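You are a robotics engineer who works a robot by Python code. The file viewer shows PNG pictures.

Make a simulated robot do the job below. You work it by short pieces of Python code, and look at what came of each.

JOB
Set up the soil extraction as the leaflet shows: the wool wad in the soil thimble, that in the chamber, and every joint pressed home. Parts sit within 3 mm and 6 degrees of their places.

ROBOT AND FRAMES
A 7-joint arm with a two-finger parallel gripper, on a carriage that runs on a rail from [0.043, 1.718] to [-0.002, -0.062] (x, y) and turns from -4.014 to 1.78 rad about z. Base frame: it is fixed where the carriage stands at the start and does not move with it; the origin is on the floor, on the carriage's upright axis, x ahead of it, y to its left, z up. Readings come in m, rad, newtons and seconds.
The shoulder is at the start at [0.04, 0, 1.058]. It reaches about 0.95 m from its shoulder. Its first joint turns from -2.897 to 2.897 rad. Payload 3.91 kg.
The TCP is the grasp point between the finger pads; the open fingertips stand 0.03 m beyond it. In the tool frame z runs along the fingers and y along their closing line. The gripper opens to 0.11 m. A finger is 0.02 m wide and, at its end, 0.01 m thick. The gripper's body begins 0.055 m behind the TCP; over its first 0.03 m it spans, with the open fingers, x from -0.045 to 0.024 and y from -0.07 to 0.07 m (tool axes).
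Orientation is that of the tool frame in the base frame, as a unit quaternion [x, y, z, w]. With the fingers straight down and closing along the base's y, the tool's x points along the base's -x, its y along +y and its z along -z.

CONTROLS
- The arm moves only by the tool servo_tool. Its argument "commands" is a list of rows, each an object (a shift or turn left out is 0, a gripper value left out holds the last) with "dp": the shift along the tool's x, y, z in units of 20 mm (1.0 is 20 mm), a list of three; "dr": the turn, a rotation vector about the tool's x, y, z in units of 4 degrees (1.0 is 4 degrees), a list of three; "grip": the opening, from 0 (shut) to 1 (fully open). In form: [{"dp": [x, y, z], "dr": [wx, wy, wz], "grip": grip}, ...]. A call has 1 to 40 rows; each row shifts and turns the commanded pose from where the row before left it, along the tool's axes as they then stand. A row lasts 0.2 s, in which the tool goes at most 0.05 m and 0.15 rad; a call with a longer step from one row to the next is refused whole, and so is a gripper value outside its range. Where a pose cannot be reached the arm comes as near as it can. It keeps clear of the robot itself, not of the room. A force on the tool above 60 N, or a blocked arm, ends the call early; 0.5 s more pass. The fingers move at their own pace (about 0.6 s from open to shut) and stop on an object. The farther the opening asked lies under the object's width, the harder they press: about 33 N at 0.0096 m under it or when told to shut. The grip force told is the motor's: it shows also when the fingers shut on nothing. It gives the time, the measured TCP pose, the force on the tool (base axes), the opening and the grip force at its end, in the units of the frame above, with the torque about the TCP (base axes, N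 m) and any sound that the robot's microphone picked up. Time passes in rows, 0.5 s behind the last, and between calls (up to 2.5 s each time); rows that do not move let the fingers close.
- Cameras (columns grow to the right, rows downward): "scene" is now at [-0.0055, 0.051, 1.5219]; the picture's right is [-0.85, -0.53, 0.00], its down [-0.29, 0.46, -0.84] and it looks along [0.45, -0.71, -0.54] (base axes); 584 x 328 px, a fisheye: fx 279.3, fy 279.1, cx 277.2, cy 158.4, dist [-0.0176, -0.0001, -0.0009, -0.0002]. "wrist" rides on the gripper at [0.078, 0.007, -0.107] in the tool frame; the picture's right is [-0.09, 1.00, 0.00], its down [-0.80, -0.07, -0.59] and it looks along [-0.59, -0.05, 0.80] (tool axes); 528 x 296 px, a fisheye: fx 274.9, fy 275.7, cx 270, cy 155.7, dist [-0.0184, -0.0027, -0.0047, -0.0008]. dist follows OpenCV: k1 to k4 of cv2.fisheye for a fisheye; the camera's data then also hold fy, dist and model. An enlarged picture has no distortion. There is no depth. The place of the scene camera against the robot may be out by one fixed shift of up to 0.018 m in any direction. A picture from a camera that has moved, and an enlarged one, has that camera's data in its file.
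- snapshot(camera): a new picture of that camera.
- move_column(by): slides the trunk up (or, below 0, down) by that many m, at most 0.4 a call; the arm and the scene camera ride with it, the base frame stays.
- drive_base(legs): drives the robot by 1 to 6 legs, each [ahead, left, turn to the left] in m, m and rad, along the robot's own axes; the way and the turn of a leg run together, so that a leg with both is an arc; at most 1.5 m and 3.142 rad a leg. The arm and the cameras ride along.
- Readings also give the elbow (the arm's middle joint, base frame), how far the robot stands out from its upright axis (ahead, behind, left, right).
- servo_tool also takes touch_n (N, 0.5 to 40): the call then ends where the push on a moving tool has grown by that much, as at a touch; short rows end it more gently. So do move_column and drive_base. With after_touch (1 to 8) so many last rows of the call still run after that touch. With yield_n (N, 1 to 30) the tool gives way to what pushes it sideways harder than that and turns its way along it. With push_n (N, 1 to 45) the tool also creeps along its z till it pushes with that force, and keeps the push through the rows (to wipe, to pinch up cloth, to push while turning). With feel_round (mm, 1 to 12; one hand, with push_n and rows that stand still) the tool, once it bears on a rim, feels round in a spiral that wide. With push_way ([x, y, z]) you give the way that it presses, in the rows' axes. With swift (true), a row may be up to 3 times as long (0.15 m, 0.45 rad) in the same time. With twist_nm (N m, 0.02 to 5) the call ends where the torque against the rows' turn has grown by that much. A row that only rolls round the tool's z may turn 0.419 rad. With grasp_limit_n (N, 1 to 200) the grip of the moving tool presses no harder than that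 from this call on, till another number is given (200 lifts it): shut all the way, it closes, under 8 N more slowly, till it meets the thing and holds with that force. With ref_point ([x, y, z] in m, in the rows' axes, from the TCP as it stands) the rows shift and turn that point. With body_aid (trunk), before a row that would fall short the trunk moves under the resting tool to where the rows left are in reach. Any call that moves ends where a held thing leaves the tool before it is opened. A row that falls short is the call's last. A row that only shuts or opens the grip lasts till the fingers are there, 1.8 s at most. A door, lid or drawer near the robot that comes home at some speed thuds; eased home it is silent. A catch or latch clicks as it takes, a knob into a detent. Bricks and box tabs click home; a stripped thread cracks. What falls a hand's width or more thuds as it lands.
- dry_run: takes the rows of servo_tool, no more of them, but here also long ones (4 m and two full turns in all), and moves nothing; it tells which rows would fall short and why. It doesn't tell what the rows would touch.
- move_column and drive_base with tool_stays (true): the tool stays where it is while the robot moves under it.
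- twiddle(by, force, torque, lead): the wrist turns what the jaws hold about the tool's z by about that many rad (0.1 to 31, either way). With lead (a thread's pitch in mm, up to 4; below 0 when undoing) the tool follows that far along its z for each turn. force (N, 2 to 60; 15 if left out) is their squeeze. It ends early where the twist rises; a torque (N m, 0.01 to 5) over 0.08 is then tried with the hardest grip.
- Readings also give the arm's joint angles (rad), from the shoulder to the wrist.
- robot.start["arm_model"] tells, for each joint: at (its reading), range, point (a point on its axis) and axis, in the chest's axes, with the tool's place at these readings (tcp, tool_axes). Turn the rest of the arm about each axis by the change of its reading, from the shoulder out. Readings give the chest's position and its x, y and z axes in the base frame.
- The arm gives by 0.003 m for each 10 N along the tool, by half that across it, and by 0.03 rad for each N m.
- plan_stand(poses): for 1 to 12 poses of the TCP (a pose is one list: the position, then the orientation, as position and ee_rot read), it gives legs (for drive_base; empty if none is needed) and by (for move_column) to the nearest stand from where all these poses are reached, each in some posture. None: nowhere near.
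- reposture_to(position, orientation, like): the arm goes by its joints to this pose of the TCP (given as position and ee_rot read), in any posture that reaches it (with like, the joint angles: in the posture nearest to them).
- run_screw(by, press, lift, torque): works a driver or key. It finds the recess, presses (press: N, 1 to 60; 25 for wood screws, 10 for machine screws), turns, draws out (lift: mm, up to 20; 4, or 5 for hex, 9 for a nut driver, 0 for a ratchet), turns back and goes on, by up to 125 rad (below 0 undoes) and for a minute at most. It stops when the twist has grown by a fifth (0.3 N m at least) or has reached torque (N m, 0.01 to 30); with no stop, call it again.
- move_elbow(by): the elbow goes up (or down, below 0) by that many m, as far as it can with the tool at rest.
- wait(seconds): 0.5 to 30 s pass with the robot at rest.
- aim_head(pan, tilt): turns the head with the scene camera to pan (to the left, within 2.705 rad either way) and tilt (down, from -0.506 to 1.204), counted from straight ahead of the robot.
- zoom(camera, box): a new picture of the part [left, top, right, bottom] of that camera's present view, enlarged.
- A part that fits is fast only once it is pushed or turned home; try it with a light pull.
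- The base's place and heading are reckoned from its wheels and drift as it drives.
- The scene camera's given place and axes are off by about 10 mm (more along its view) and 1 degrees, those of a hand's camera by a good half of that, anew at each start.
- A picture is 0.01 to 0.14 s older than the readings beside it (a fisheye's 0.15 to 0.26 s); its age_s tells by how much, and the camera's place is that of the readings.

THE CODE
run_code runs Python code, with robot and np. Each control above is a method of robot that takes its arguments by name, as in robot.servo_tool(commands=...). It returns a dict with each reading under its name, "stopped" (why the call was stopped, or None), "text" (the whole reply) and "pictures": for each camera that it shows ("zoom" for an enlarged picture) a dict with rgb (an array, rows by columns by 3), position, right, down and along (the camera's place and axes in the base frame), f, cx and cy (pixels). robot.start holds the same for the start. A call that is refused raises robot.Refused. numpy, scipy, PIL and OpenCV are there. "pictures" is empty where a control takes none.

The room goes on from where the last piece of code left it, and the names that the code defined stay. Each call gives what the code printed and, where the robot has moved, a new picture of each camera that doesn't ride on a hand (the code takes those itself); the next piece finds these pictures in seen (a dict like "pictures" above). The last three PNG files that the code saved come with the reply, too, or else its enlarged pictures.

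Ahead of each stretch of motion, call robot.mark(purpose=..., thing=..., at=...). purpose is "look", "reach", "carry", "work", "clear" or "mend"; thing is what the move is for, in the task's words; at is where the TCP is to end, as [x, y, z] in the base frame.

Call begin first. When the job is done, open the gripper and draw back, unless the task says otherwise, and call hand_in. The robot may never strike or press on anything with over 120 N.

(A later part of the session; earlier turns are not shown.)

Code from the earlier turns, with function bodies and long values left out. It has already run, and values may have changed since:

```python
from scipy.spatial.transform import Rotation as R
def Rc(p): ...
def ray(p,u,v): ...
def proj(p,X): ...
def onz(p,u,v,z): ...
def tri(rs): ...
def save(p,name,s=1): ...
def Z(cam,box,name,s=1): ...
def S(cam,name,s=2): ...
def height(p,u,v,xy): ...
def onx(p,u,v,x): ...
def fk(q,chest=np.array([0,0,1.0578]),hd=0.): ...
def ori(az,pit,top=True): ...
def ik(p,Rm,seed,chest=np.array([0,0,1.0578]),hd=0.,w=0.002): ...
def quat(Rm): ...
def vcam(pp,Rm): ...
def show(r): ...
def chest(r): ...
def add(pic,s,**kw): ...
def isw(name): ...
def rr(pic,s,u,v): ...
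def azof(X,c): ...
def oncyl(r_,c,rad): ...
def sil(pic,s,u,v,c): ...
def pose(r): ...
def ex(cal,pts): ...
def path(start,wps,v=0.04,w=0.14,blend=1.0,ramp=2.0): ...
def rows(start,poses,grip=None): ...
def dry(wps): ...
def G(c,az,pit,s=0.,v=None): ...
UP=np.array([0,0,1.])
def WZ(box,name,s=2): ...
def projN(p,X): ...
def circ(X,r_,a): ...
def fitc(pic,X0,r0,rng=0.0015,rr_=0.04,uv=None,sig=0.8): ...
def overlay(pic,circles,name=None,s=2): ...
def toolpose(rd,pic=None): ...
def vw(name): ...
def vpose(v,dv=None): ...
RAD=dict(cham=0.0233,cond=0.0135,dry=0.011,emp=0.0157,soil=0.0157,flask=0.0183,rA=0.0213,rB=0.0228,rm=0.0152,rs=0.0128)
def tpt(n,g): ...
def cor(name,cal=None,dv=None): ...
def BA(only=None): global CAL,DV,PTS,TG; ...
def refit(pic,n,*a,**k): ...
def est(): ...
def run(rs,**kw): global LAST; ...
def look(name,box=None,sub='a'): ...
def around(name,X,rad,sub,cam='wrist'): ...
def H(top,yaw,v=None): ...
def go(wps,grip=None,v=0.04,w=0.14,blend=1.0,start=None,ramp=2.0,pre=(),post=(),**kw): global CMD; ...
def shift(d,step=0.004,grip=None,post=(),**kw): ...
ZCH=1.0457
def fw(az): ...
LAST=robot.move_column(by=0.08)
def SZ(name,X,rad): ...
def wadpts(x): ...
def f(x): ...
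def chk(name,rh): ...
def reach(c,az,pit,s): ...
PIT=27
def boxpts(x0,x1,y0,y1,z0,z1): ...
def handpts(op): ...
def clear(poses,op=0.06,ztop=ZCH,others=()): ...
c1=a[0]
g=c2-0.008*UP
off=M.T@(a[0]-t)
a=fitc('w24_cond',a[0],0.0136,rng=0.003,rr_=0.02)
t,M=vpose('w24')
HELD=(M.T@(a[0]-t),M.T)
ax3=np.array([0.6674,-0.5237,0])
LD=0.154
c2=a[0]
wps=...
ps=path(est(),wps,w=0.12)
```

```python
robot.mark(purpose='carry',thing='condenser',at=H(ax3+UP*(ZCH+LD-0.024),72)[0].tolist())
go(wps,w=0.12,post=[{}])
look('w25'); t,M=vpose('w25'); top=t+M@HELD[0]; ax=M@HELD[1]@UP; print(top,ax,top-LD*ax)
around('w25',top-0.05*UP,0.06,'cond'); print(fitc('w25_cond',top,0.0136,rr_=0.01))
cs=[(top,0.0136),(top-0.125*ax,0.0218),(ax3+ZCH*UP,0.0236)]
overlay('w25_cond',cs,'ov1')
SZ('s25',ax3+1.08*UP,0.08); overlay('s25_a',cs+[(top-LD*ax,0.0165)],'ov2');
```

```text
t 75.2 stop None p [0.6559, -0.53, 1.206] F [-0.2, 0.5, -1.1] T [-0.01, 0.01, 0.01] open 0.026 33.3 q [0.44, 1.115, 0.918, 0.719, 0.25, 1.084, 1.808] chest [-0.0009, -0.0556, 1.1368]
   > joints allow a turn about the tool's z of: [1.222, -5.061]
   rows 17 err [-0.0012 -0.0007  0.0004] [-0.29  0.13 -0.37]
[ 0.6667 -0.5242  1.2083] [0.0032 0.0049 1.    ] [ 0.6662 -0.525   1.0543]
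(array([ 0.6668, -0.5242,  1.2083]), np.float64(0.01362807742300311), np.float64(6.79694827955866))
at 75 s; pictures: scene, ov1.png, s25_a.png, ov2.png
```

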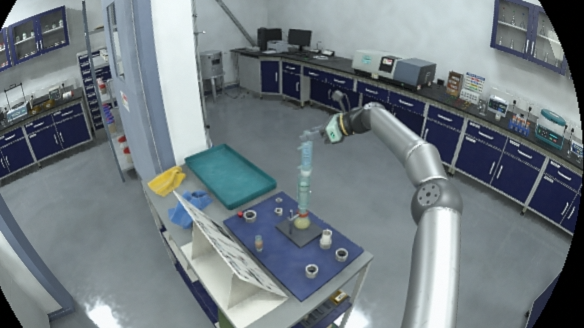

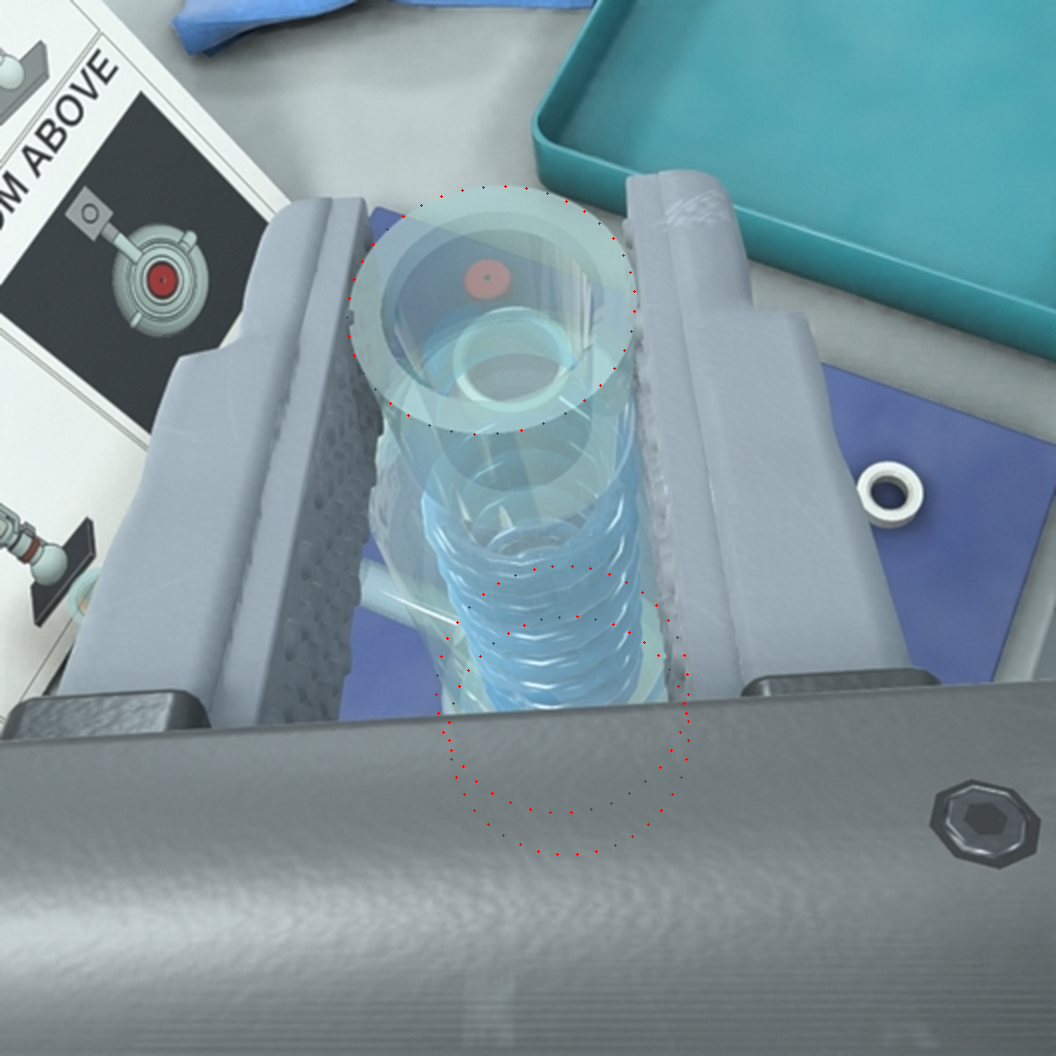

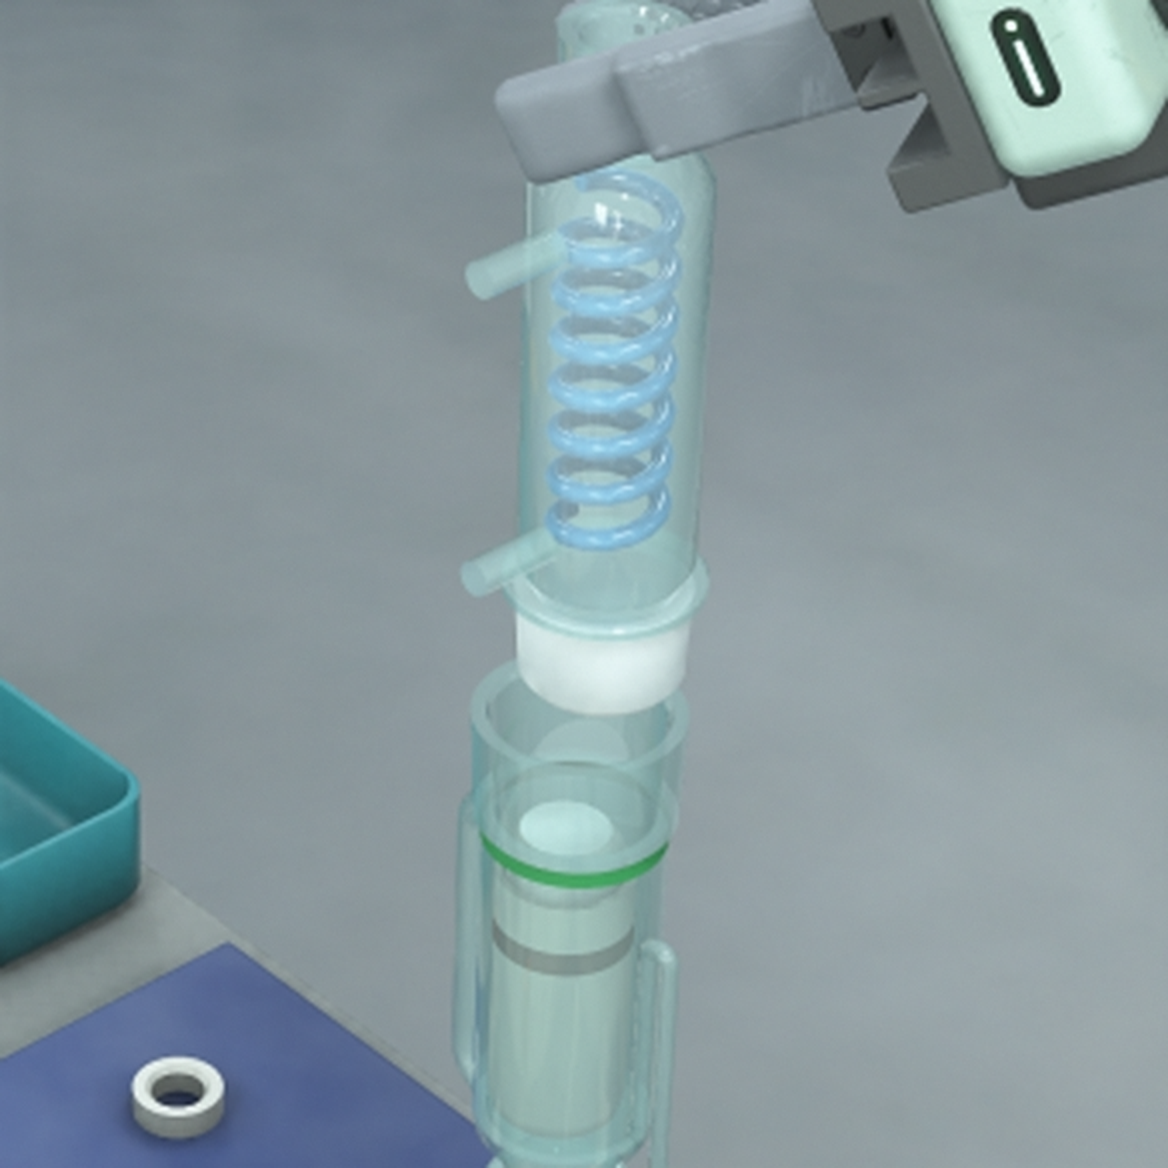

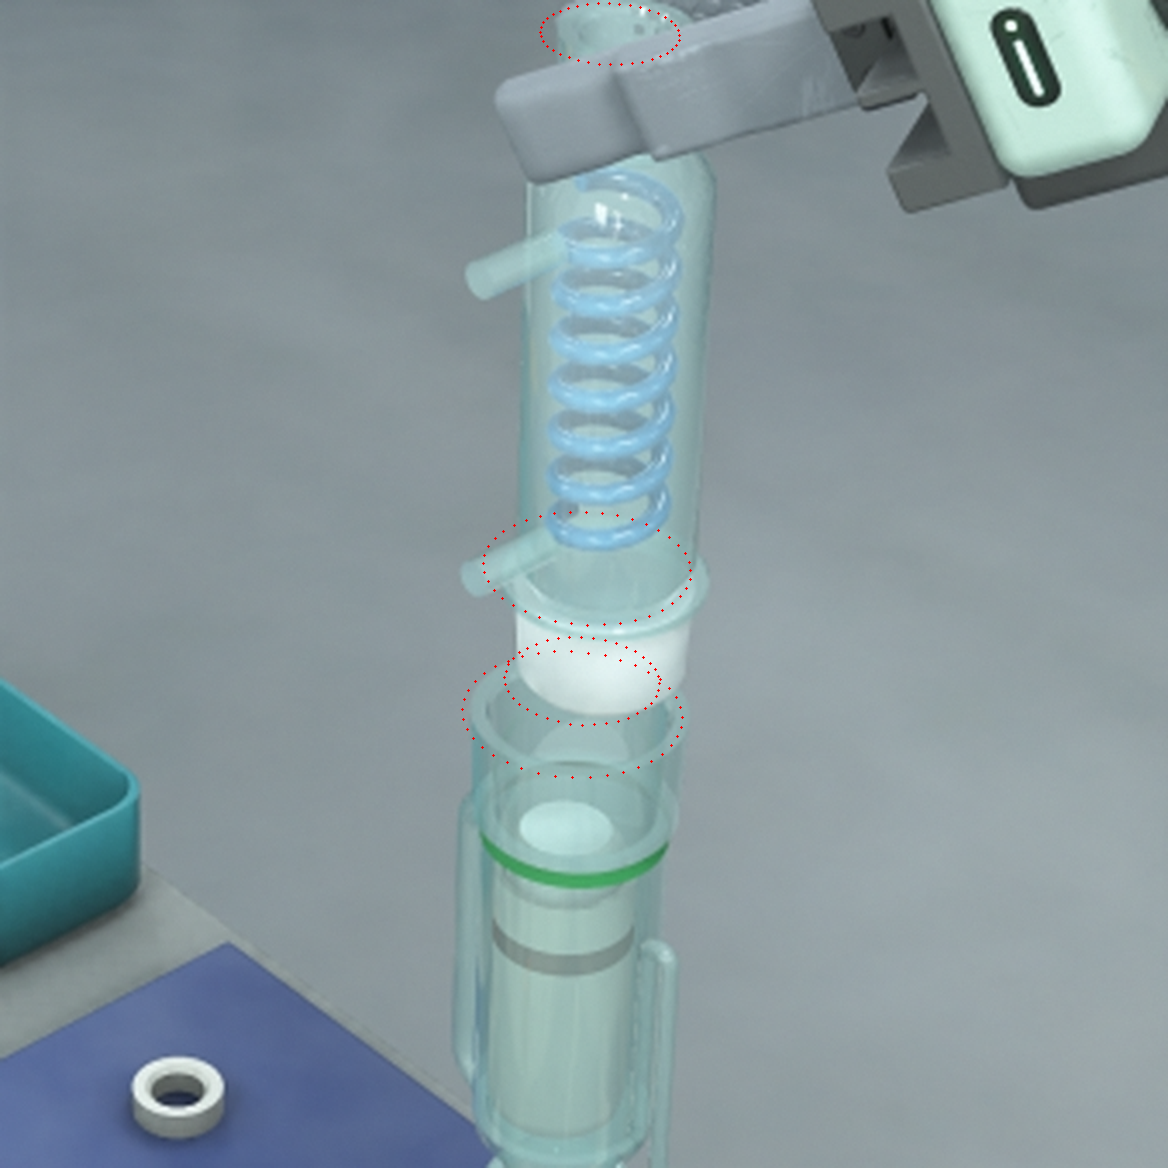

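```python
p=cor('w25_cond')
print('stop',onz(p,487/2,278/2,0.811),PTS['stop'])
print('rs',fitc('w25_cond',PTS['rs'],RAD['rs'],uv=np.array([890,492])/2,rng=0.002,rr_=0.02),PTS['rs'])
print('nip',azof(onz(p,360/2,580/2,top[2]-0.1106),top))
ps_=cor('s25_a')
rim=fitc('s25_a',ax3+ZCH*UP,0.0236,uv=np.array([580.5,714])/2,rng=0.001,rr_=0.01); print(rim)
def lat(pic,u,v):
    o,d=rr(pic,2,u,v); n=np.array([d[1],-d[0]])/np.linalg.norm(d[:2]); tt=np.dot(ax3[:2]-o[:2],d[:2])/np.dot(d[:2],d[:2]); return round(float((o[:2]-ax3[:2])@n),4),round(float(o[2]+d[2]*tt),4),n
for uv in ((580.5,714),(574,820),(602,660),(604,585),(621,200),(625,32)): print(uv,lat('s25_a',*uv))
WZ([235,160,315,225],'w25_b'); overlay('w25_b',[(top-0.125*ax,0.0218),(top-0.129*ax,0.0218),(ax3+ZCH*UP,0.0236)],'ov1');
```

```text
stop [ 0.8847 -0.3832  0.811 ] [ 0.8846 -0.3834  0.8101]
rs (array([ 0.8584, -0.5694,  0.7987]), np.float64(0.01272456142616422), np.float64(12.568688370458952)) [ 0.8568 -0.5697  0.7987]
nip (np.float64(90.40207657603163), np.float64(0.03574231529458201), np.float64(1.0977349782879093))
(array([ 0.6672, -0.5255,  1.0457]), np.float64(0.0235300954584121), np.float64(3.2266963930197816))
(580.5, 714) (0.0018, 1.0457, array([-0.7313, -0.682 ]))
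(574, 820) (0.0015, 1.0173, array([-0.7311, -0.6823]))
(602, 660) (0.0057, 1.06, array([-0.7348, -0.6782]))
(604, 585) (0.0053, 1.0792, array([-0.7345, -0.6786]))
(621, 200) (0.0047, 1.1715, array([-0.7339, -0.6792]))
(625, 32) (0.0038, 1.2088, array([-0.7331, -0.6801]))
at 75 s; pictures: w25_b.png, ov1.png
```

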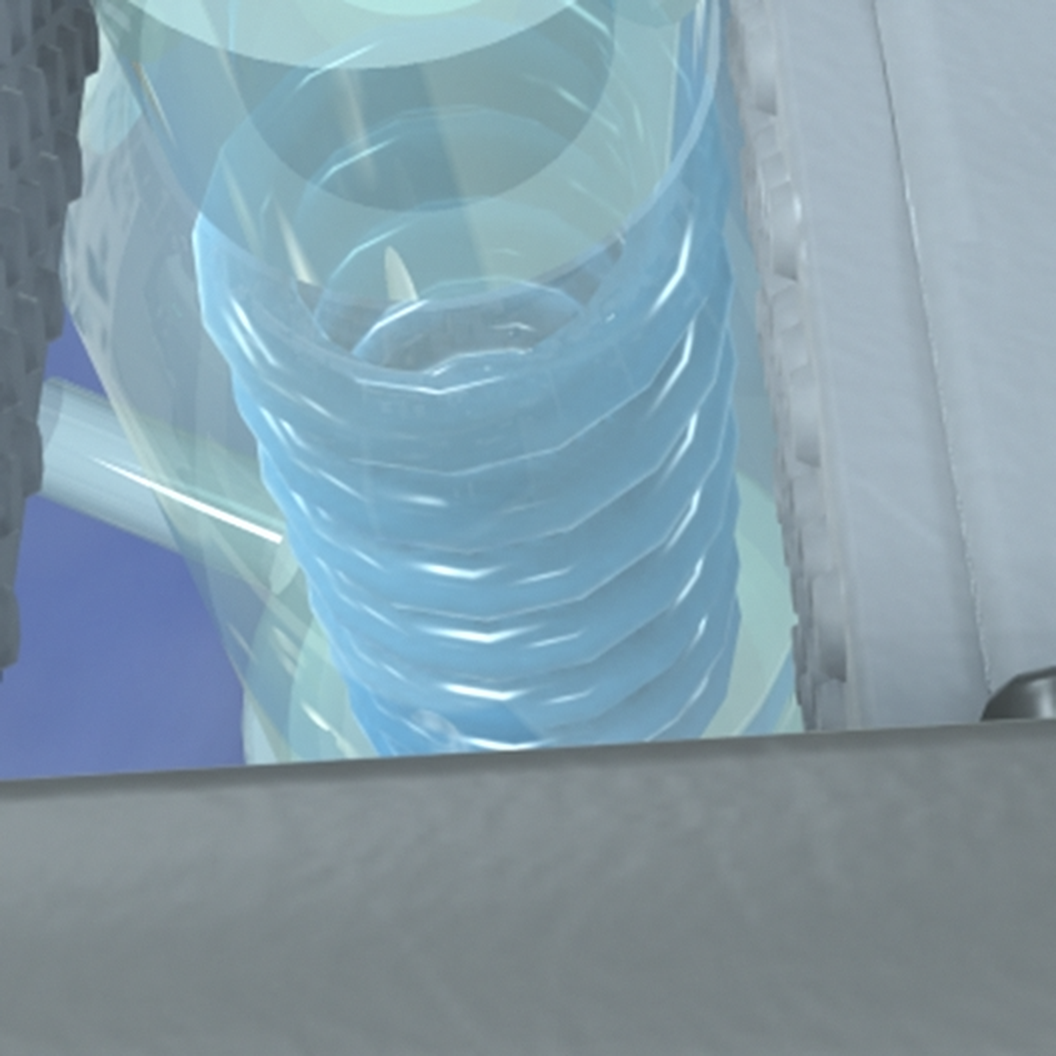

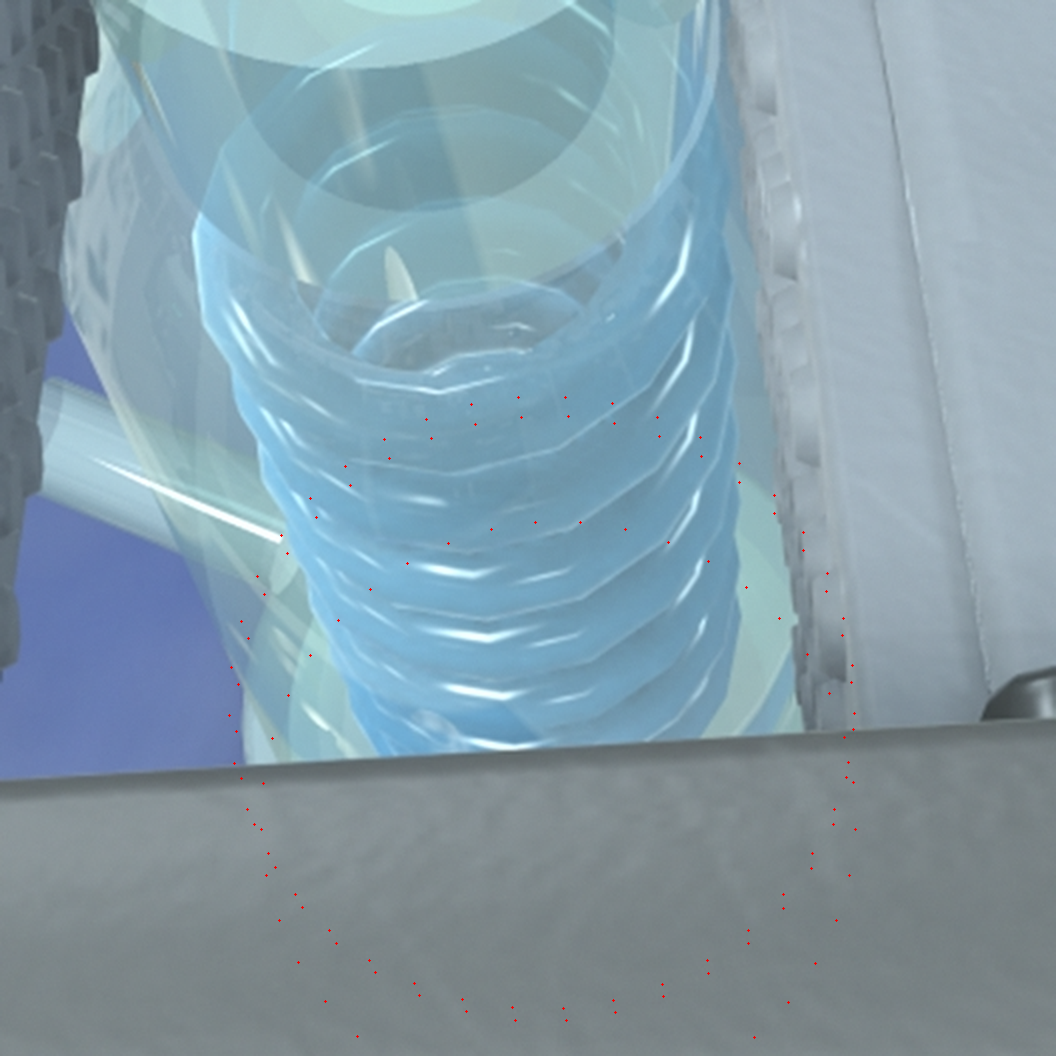

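```python
t,M=vpose('w25'); bot=t+M@HELD[0]-LD*ax
axr=np.array([0.008,0.007,1]); axr/=np.linalg.norm(axr)
Rk=R.align_vectors([UP],[axr])[0].as_matrix()
tn=bot+[0.0029,0.0023,-0.005]+Rk@(t-bot)
go([(tn,Rk@M)],v=0.004,start=(t,M),ramp=1)
SZ('s26',ax3+1.08*UP,0.08)
```

```text
t 76.2 stop None p [0.6563, -0.5289, 1.2007] F [0.5, 0.0, -1.9] T [-0.01, 0.0, 0.01] open 0.026 33.7 q [0.438, 1.131, 0.925, 0.716, 0.258, 1.086, 1.798] chest [-0.0011, -0.0555, 1.1368]
   > joints allow a turn about the tool's z of: [1.222, -5.061]
   rows 3 err [-0.0008  0.0001 -0.001 ] [ 0.48 -0.18  0.55]
at 76 s; pictures: scene, s26_a.png
```

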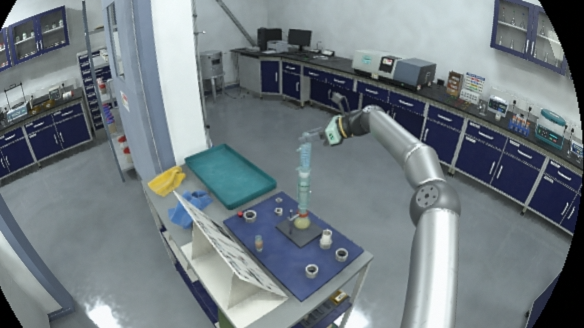

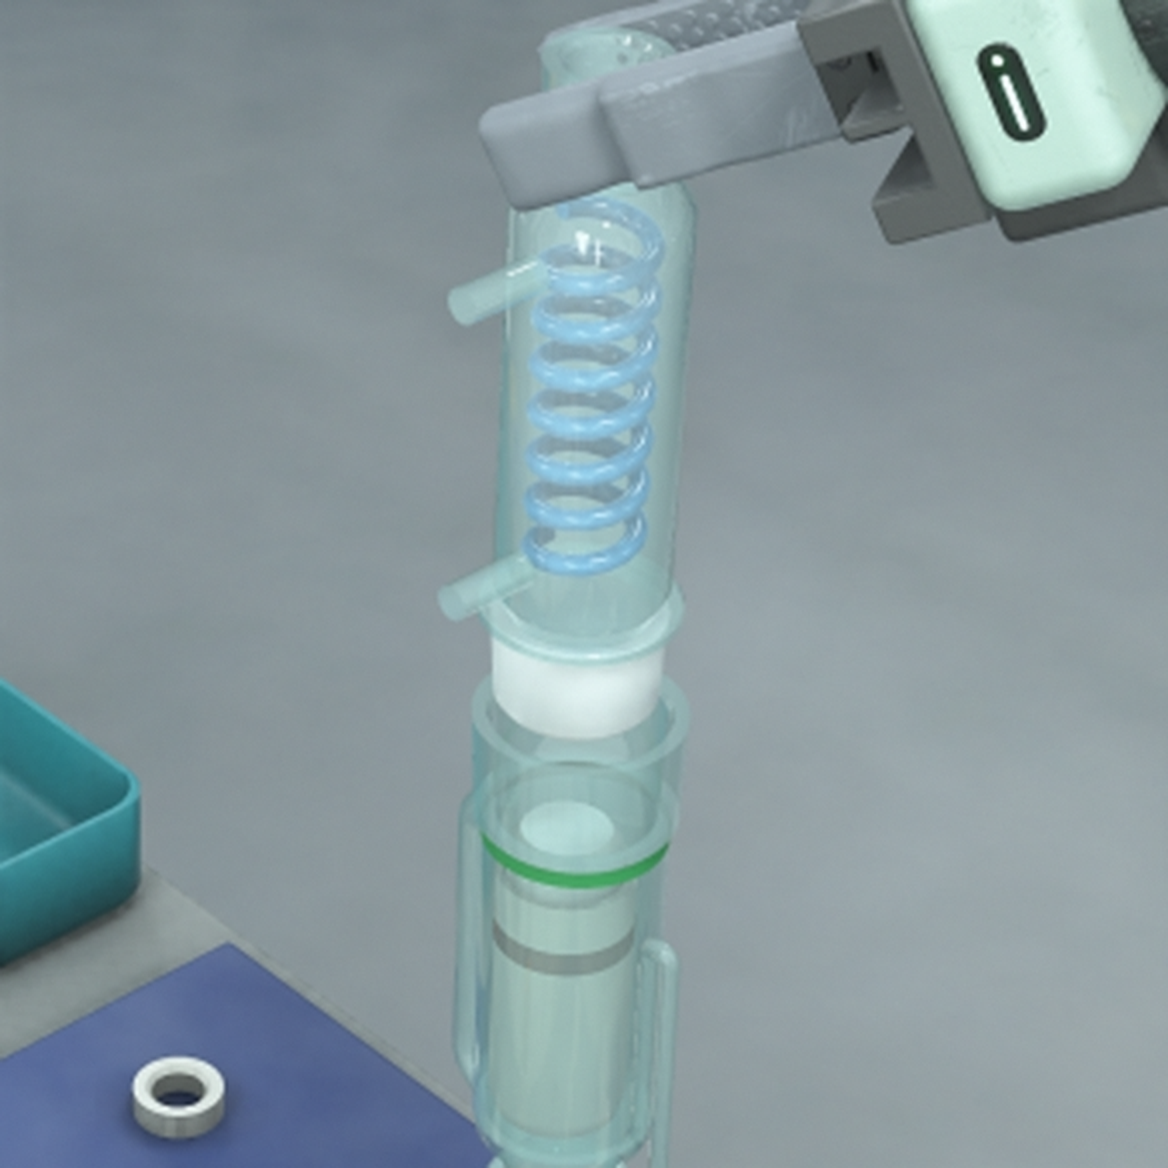

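```python
shift([-0.0003,-0.0006,-0.036],step=0.004,touch_n=5)
SZ('s27',ax3+1.08*UP,0.08)
```

```text
t 78.6 stop stopped in row 10: the force on the tool changed by as much as was asked; the commanded pose now lies on the row's line, as far along as the tool got p [0.6576, -0.5285, 1.175] F [2.6, 0.3, -1.1] T [-0.05, -0.03, -0.05] open 0.026 33.3 q [0.457, 1.148, 0.923, 0.77, 0.269, 1.042, 1.752] chest [-0.0008, -0.0556, 1.1367]
   > joints allow a turn about the tool's z of: [1.396, -5.061]
   > heard: snap
   > stopped in row 10: the force on the tool changed by as much as was asked; the commanded pose now lies on the row's line, as far along as the tool got
   moved [ 0.0006 -0.     -0.0255] [-0.26 -0.01 -0.  ]
   top [ 0.6681 -0.5228  1.1769] ax [-0.0081 -0.0059  0.9999]
at 79 s; pictures: scene, s27_a.png
```

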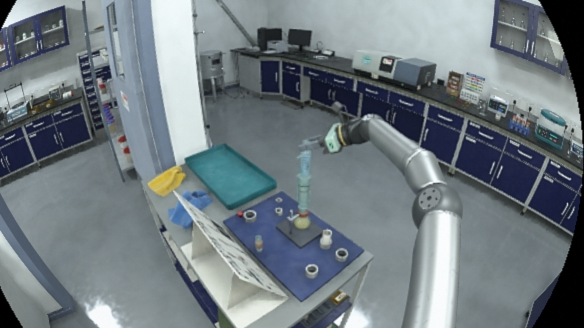

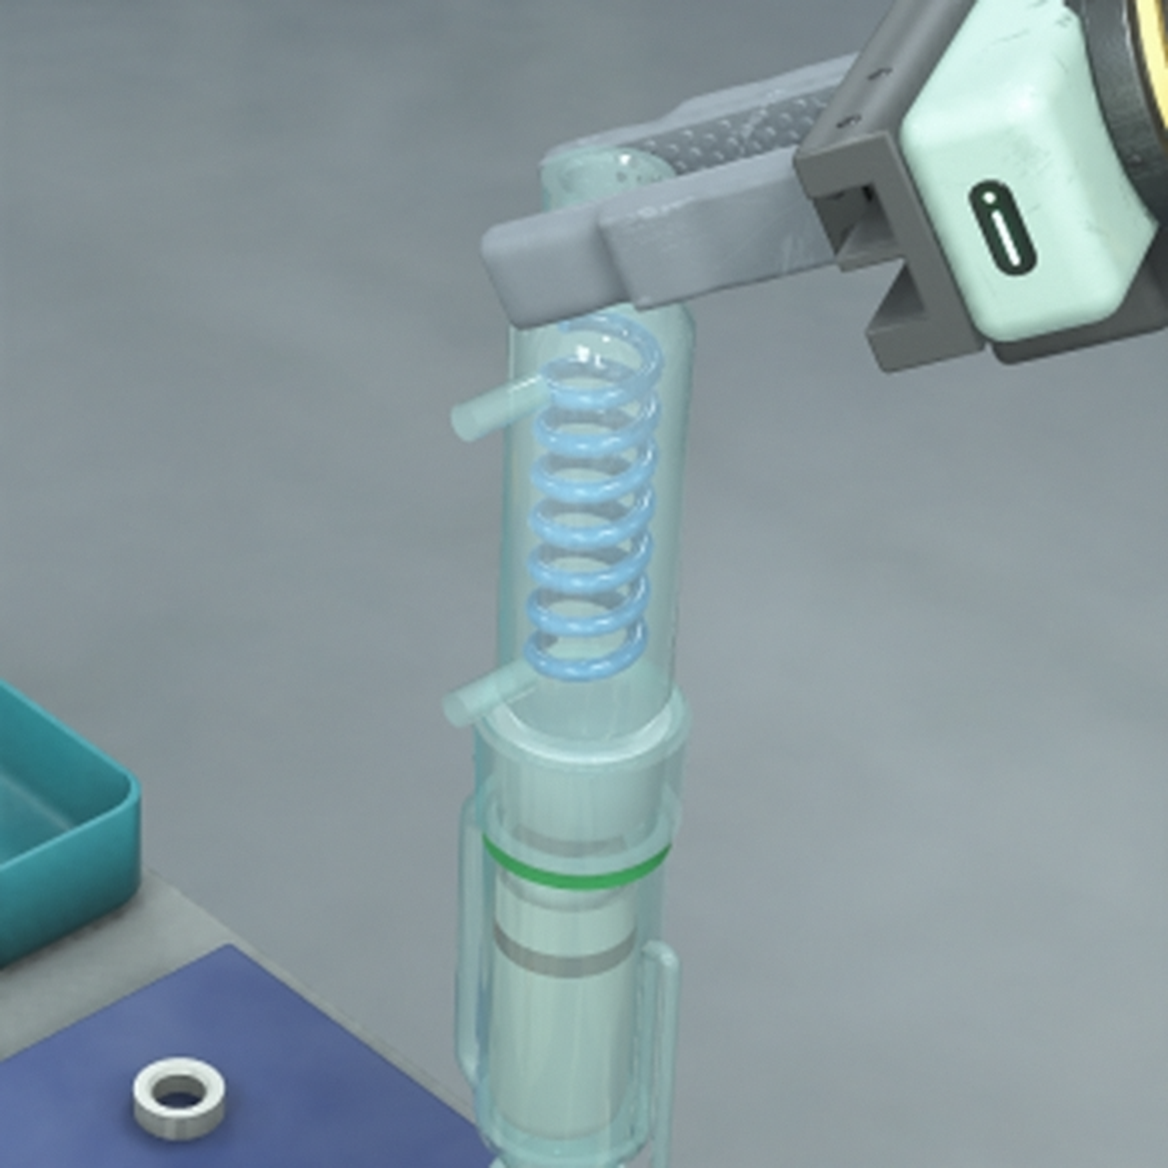

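```python
robot.mark(purpose='work',thing='condenser joint',at=LAST['position'])
shift([0,0,0.005],step=0.001,touch_n=4)
look('w27'); t,M=vpose('w27'); top=t+M@HELD[0]; around('w27',top,0.04,'cond'); print(top,fitc('w27_cond',top,0.0136,rr_=0.01))
SZ('s27',ax3+1.08*UP,0.08)
dd=PTS['dry']; SZ('s27b',dd-0.04*UP,0.05)
print([sil('s27b_a',2,*uv,dd) for uv in ((584,584),)])
```

```text
t 79.7 stop stopped in row 3: the force on the tool changed by as much as was asked; the commanded pose now lies on the row's line, as far along as the tool got p [0.658, -0.5286, 1.175] F [1.0, 2.1, -1.5] T [-0.09, 0.12, -0.06] open 0.026 32.5 q [0.454, 1.15, 0.92, 0.763, 0.267, 1.045, 1.756] chest [-0.0009, -0.0554, 1.1369]
   > joints allow a turn about the tool's z of: [1.396, -5.061]
   > stopped in row 3: the force on the tool changed by as much as was asked; the commanded pose now lies on the row's line, as far along as the tool got
   moved [ 0.0002 -0.0005 -0.0002] [ 0.01  0.22 -0.11]
   top [ 0.6683 -0.5233  1.1766] ax [-0.0042 -0.0061  1.    ]
[ 0.6685 -0.5239  1.1768] (array([ 0.6686, -0.524 ,  1.1768]), np.float64(0.013646356326165718), np.float64(6.818229493392263))
[array([0.0025, 0.8215])]
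at 80 s; pictures: scene, w27_cond.png, s27_a.png, s27b_a.png
```

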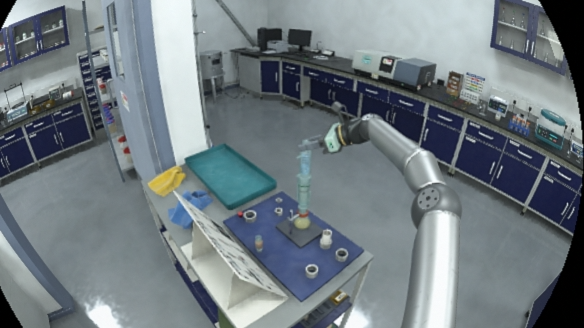

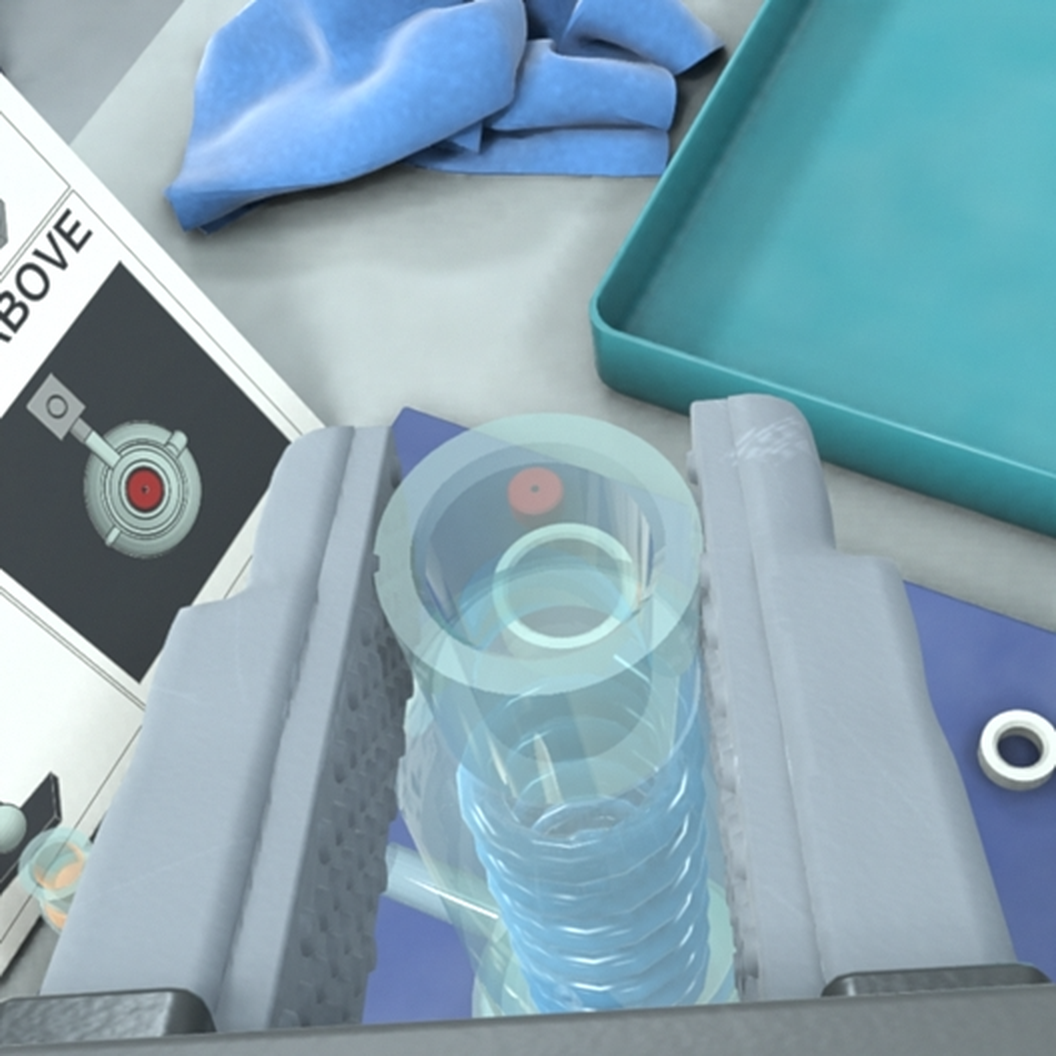

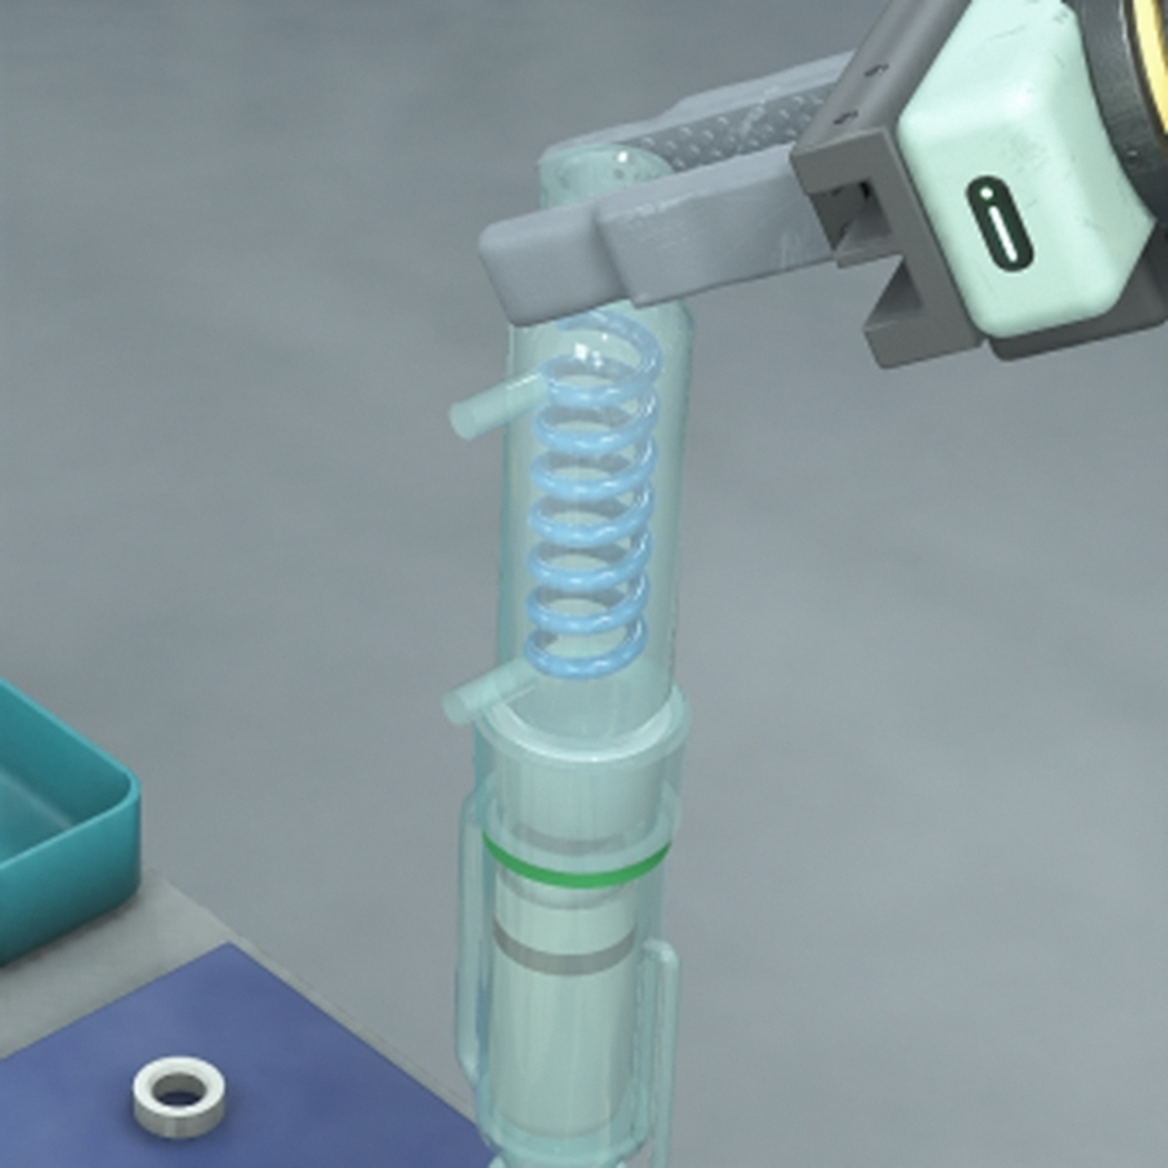

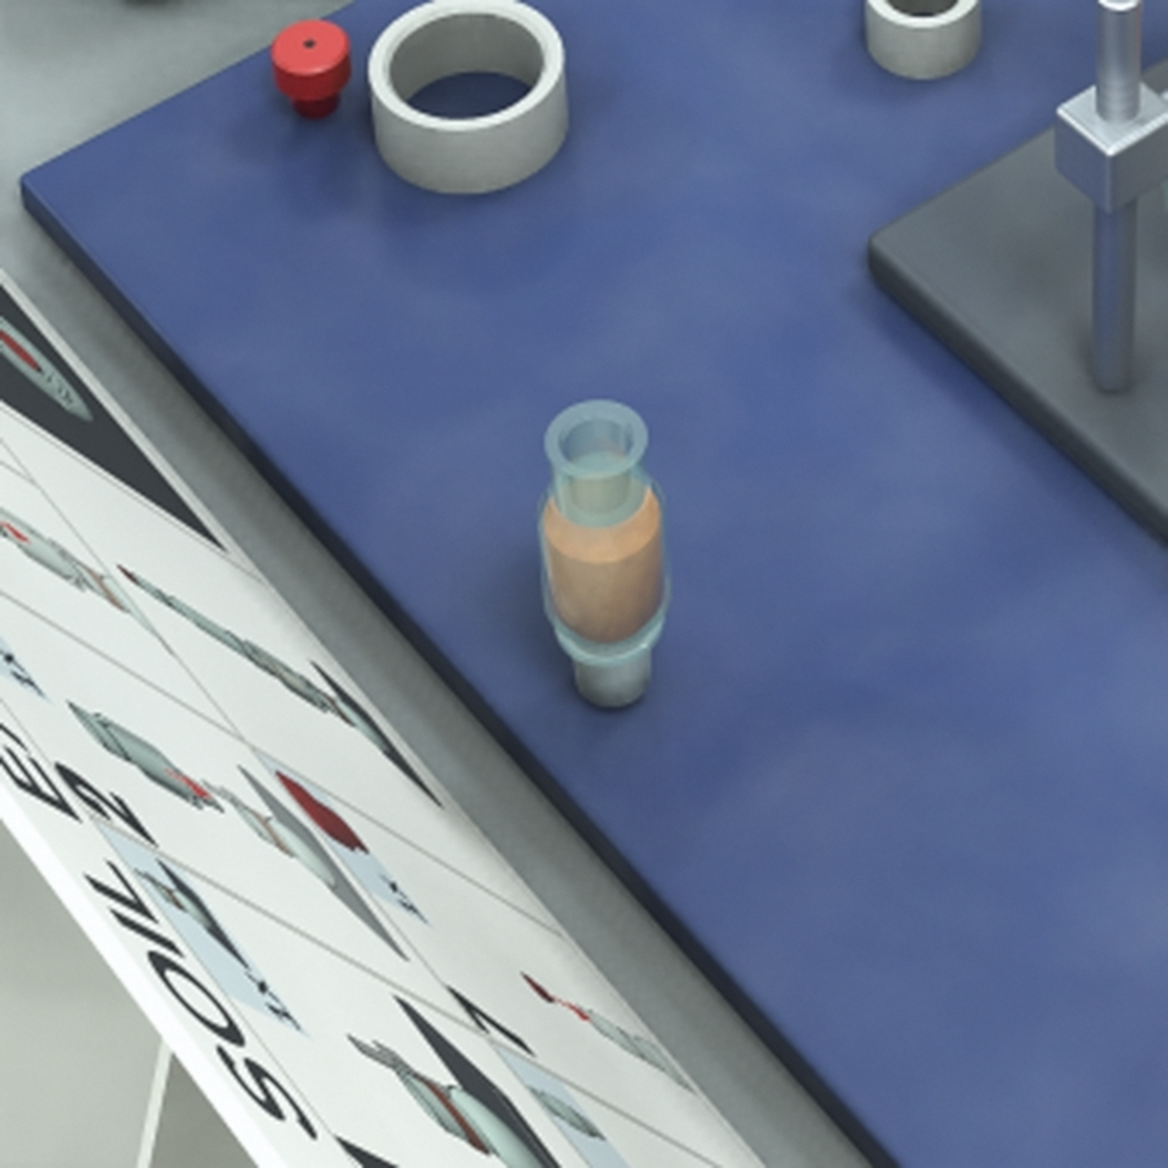

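```python
ZCO=1.1768; ax3=np.array([0.6678,-0.5238,0])
t,M=est(); g=np.array([dd[0],dd[1],0.832])
wps=[(t-0.05*fw(22)+0.02*UP,ori(22,30),0.025),G([0.615,-0.44,1.19],12,40,.012),G([0.645,-0.355,1.02],8,45,.012),G(g-0.022*fw(8)+0.04*UP,8,45,.012,0.035)]
ps=path((t,M),wps,w=0.12); clear(ps+[G(g,8,45,.012)],op=0.055,ztop=ZCO,others=(('dry',0.014),))
print(robot.dry_run(commands=rows((t,M),ps+[G(g,8,45,.012)]))['text'])
```

```text
[0.47 1.14 0.92 0.78 0.27 1.04 1.76] 0.0 stack 0.003 rod 0.230 leaf 0.358 dry 0.320
[0.51 1.09 0.91 0.85 0.27 1.01 1.77] 0.0 stack 0.002 rod 0.237 leaf 0.367 dry 0.331
[0.57 1.03 0.91 0.96 0.27 0.96 1.79] 0.0 stack 0.008 rod 0.247 leaf 0.372 dry 0.340
[0.6  0.92 0.89 1.13 0.28 0.85 1.85] 0.0 stack 0.003 rod 0.249 leaf 0.352 dry 0.334
[0.6  0.8  0.87 1.31 0.29 0.72 1.93] 0.0 stack 0.004 rod 0.247 leaf 0.320 dry 0.321
[0.57 0.72 0.83 1.43 0.29 0.62 2.  ] 0.0 stack 0.025 rod 0.235 leaf 0.286 dry 0.303
[0.54 0.71 0.81 1.52 0.29 0.52 2.03] 0.0 stack 0.043 rod 0.205 leaf 0.253 dry 0.270
[0.5  0.73 0.79 1.58 0.28 0.43 2.03] 0.0 stack 0.059 rod 0.171 leaf 0.220 dry 0.232
[0.45 0.76 0.76 1.62 0.28 0.34 2.04] 0.0 stack 0.070 rod 0.138 leaf 0.188 dry 0.195
[0.4  0.79 0.73 1.66 0.27 0.25 2.06] 0.0 stack 0.081 rod 0.109 leaf 0.155 dry 0.159
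[0.36 0.84 0.71 1.68 0.27 0.18 2.05] 0.0 stack 0.091 rod 0.086 leaf 0.127 dry 0.124
[0.34 0.91 0.7  1.68 0.26 0.12 2.03] 0.0 stack 0.095 rod 0.071 leaf 0.104 dry 0.089
[0.33 0.99 0.7  1.67 0.24 0.06 2.01] 0.0 stack 0.099 rod 0.069 leaf 0.083 dry 0.056
[0.32 1.06 0.7  1.65 0.22 0.02 1.99] 0.0 stack 0.103 rod 0.073 leaf 0.061 dry 0.026
[ 0.31  1.12  0.7   1.63  0.2  -0.02  1.98] 0.0 stack 0.106 rod 0.067 leaf 0.045 dry 0.014
[ 0.3   1.14  0.7   1.62  0.2  -0.03  1.97] 0.0 stack 0.107 rod 0.066 leaf 0.039 dry 0.014
[ 0.24  1.25  0.68  1.51  0.18 -0.03  1.96] 0.0 stack 0.107 rod 0.063 leaf 0.017 dry 0.014
every row is in reach
at 80 s; pictures: scene
```

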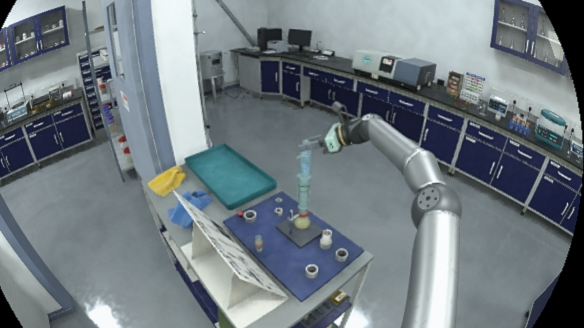

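```python
wps=[(t-0.04*fw(24)+0.04*UP,ori(22,30),0.025),G([0.615,-0.445,1.205],12,40,.012),G([0.645,-0.355,1.02],8,45,.012),G(g-0.022*fw(8)+0.035*UP,8,45,.012,0.035)]
HELD=None
robot.mark(purpose='clear',thing='condenser',at=wps[0][0].tolist())
run([{'grip':0.052/0.11}])
robot.mark(purpose='reach',thing='drying tube',at=G(g,8,45,.012)[0].tolist())
go(wps,w=0.12,post=[{}])
look('w28'); around('w28',dd-0.02*UP,0.05,'dry'); a=fitc('w28_dry',dd,0.0111,rng=0.004,rr_=0.02); print(a,dd)
```

```text
t 80.4 stop None p [0.6557, -0.5286, 1.1757] F [0.5, 0.4, 0.5] T [-0.01, 0.0, 0.01] open 0.0523 0.1 q [0.457, 1.148, 0.922, 0.768, 0.269, 1.044, 1.754] chest [-0.0011, -0.0555, 1.1368]
   > mean force: [0.24, 0.8, -0.44]
   > joints allow a turn about the tool's z of: [1.396, -5.061]
t 84.4 stop None p [0.6572, -0.334, 0.8746] F [-0.5, -0.2, 0.1] T [-0.03, -0.03, 0.0] open 0.0523 0.1 q [0.304, 1.166, 0.71, 1.606, 0.253, -0.028, 1.901] chest [-0.001, -0.0555, 1.137]
   > joints allow a turn about the tool's z of: [2.793, -6.283]
   rows 18 err [ 0.0015  0.0001 -0.0012] [ 0.2  -0.17  0.21]
(array([ 0.6862, -0.3295,  0.8676]), np.float64(0.011118296919895462), np.float64(8.106367465857115)) [ 0.6864 -0.3294  0.8676]
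at 84 s; pictures: scene, w28.png, w28_dry.png
```

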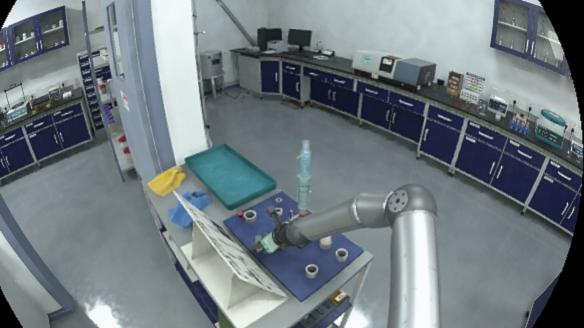

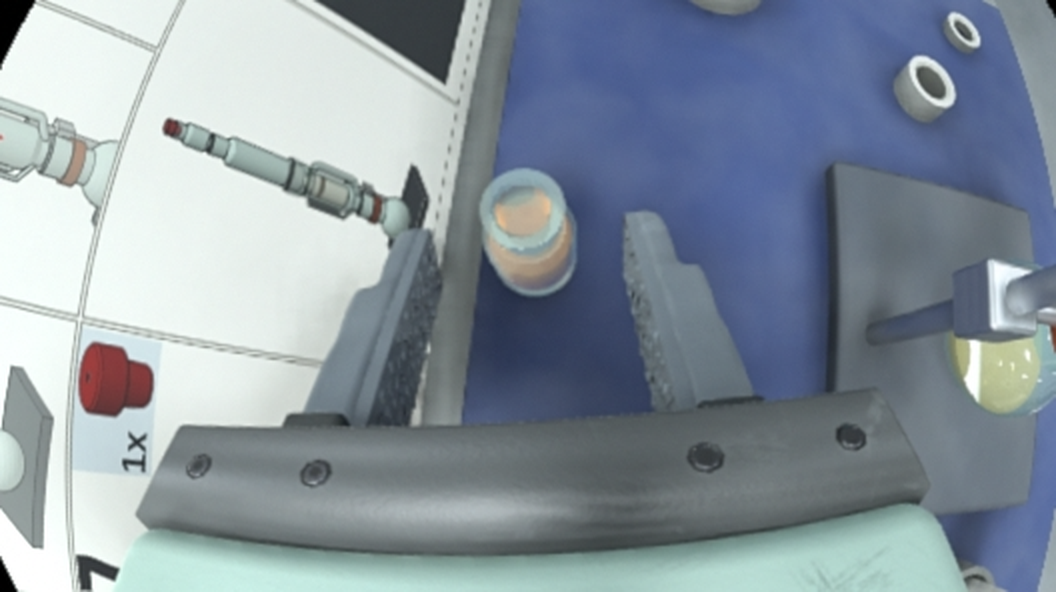

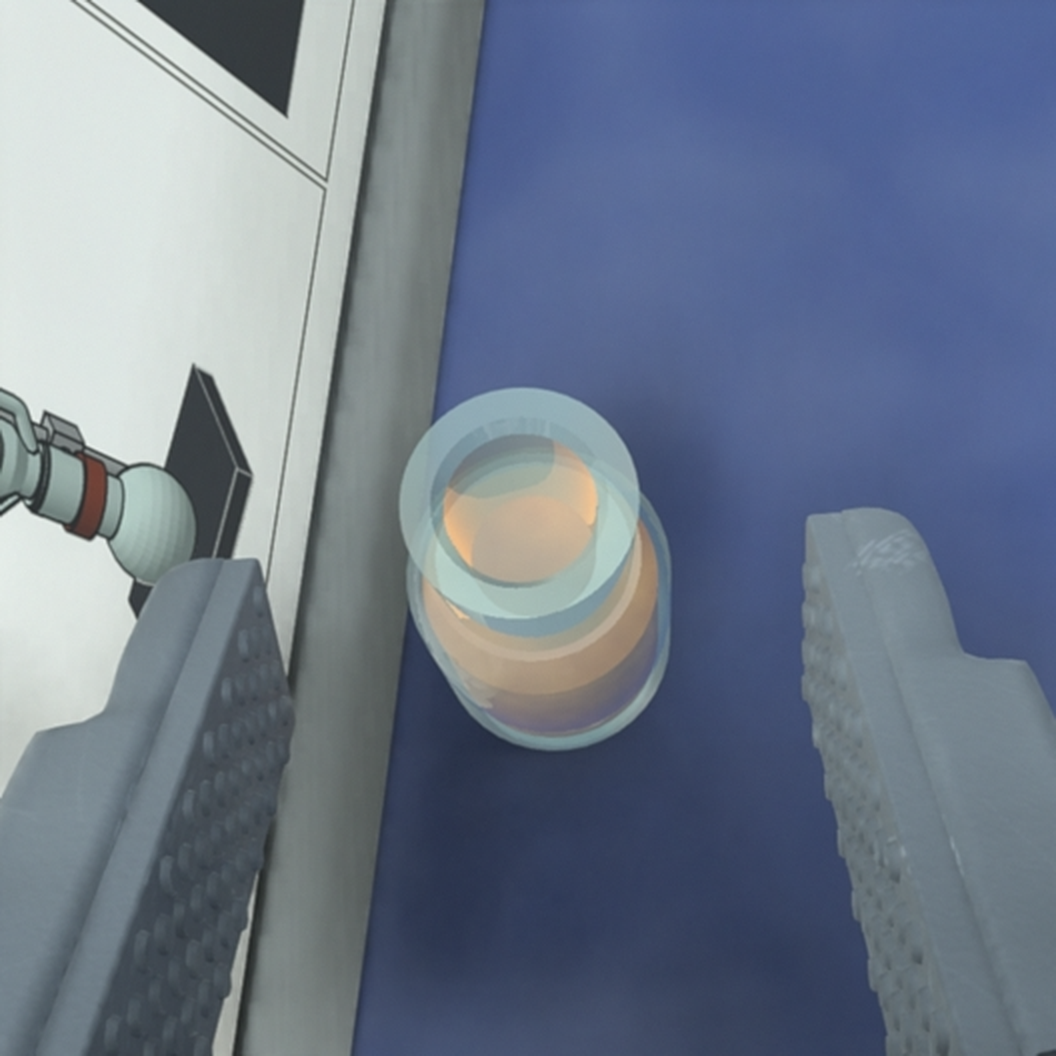

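```python
g=np.array([0.6863,-0.3295,0.833])
go([G(g,8,45,.012)],v=0.016,start=vpose('w28'),grip=lambda i,n:0.044 if i==1 else None,post=[{},{'grip':0.0}],grasp_limit_n=22)
look('w29'); around('w29',dd-0.015*UP,0.04,'dry'); a=fitc('w29_dry',dd,0.0111,rng=0.003,rr_=0.02); t,M=vpose('w29'); HELD=(M.T@(a[0]-t),M.T); print(a,HELD[0])
print(fitc('w28_dry',[0.6862,-0.3295,0.82],0.0139,rng=0.001,rr_=0.02),fitc('w29_dry',a[0]-0.0476*UP,0.0139,rng=0.001,rr_=0.02))
overlay('w29_dry',[a[:2],(a[0]-0.0476*UP,0.0139),(a[0]-0.025*UP,0.0139)],'ov');
```

```text
t 86.6 stop None p [0.6768, -0.3315, 0.8416] F [-0.5, 0.1, -1.2] T [-0.01, -0.01, 0.01] open 0.0268 19.3 q [0.244, 1.246, 0.682, 1.508, 0.258, -0.03, 1.888] chest [-0.001, -0.0555, 1.137]
   > mean force: [0.18, 0.05, 0.16]
   > joints allow a turn about the tool's z of: [2.793, -6.283]
   rows 7 err [-0.0006 -0.0003  0.0003] [-0.07  0.08 -0.09]
(array([ 0.6865, -0.3297,  0.8676]), np.float64(0.01113419444969806), np.float64(8.29114893040483)) [ 0.0244  0.0001 -0.0119]
(array([ 0.686 , -0.3297,  0.82  ]), np.float64(0.014236436183246794), np.float64(5.560053157270027)) (array([ 0.6861, -0.3296,  0.82  ]), np.float64(0.01401112186584575), np.float64(5.1993856571028765))
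at 87 s; pictures: scene, w29.png, w29_dry.png, ov.png
```

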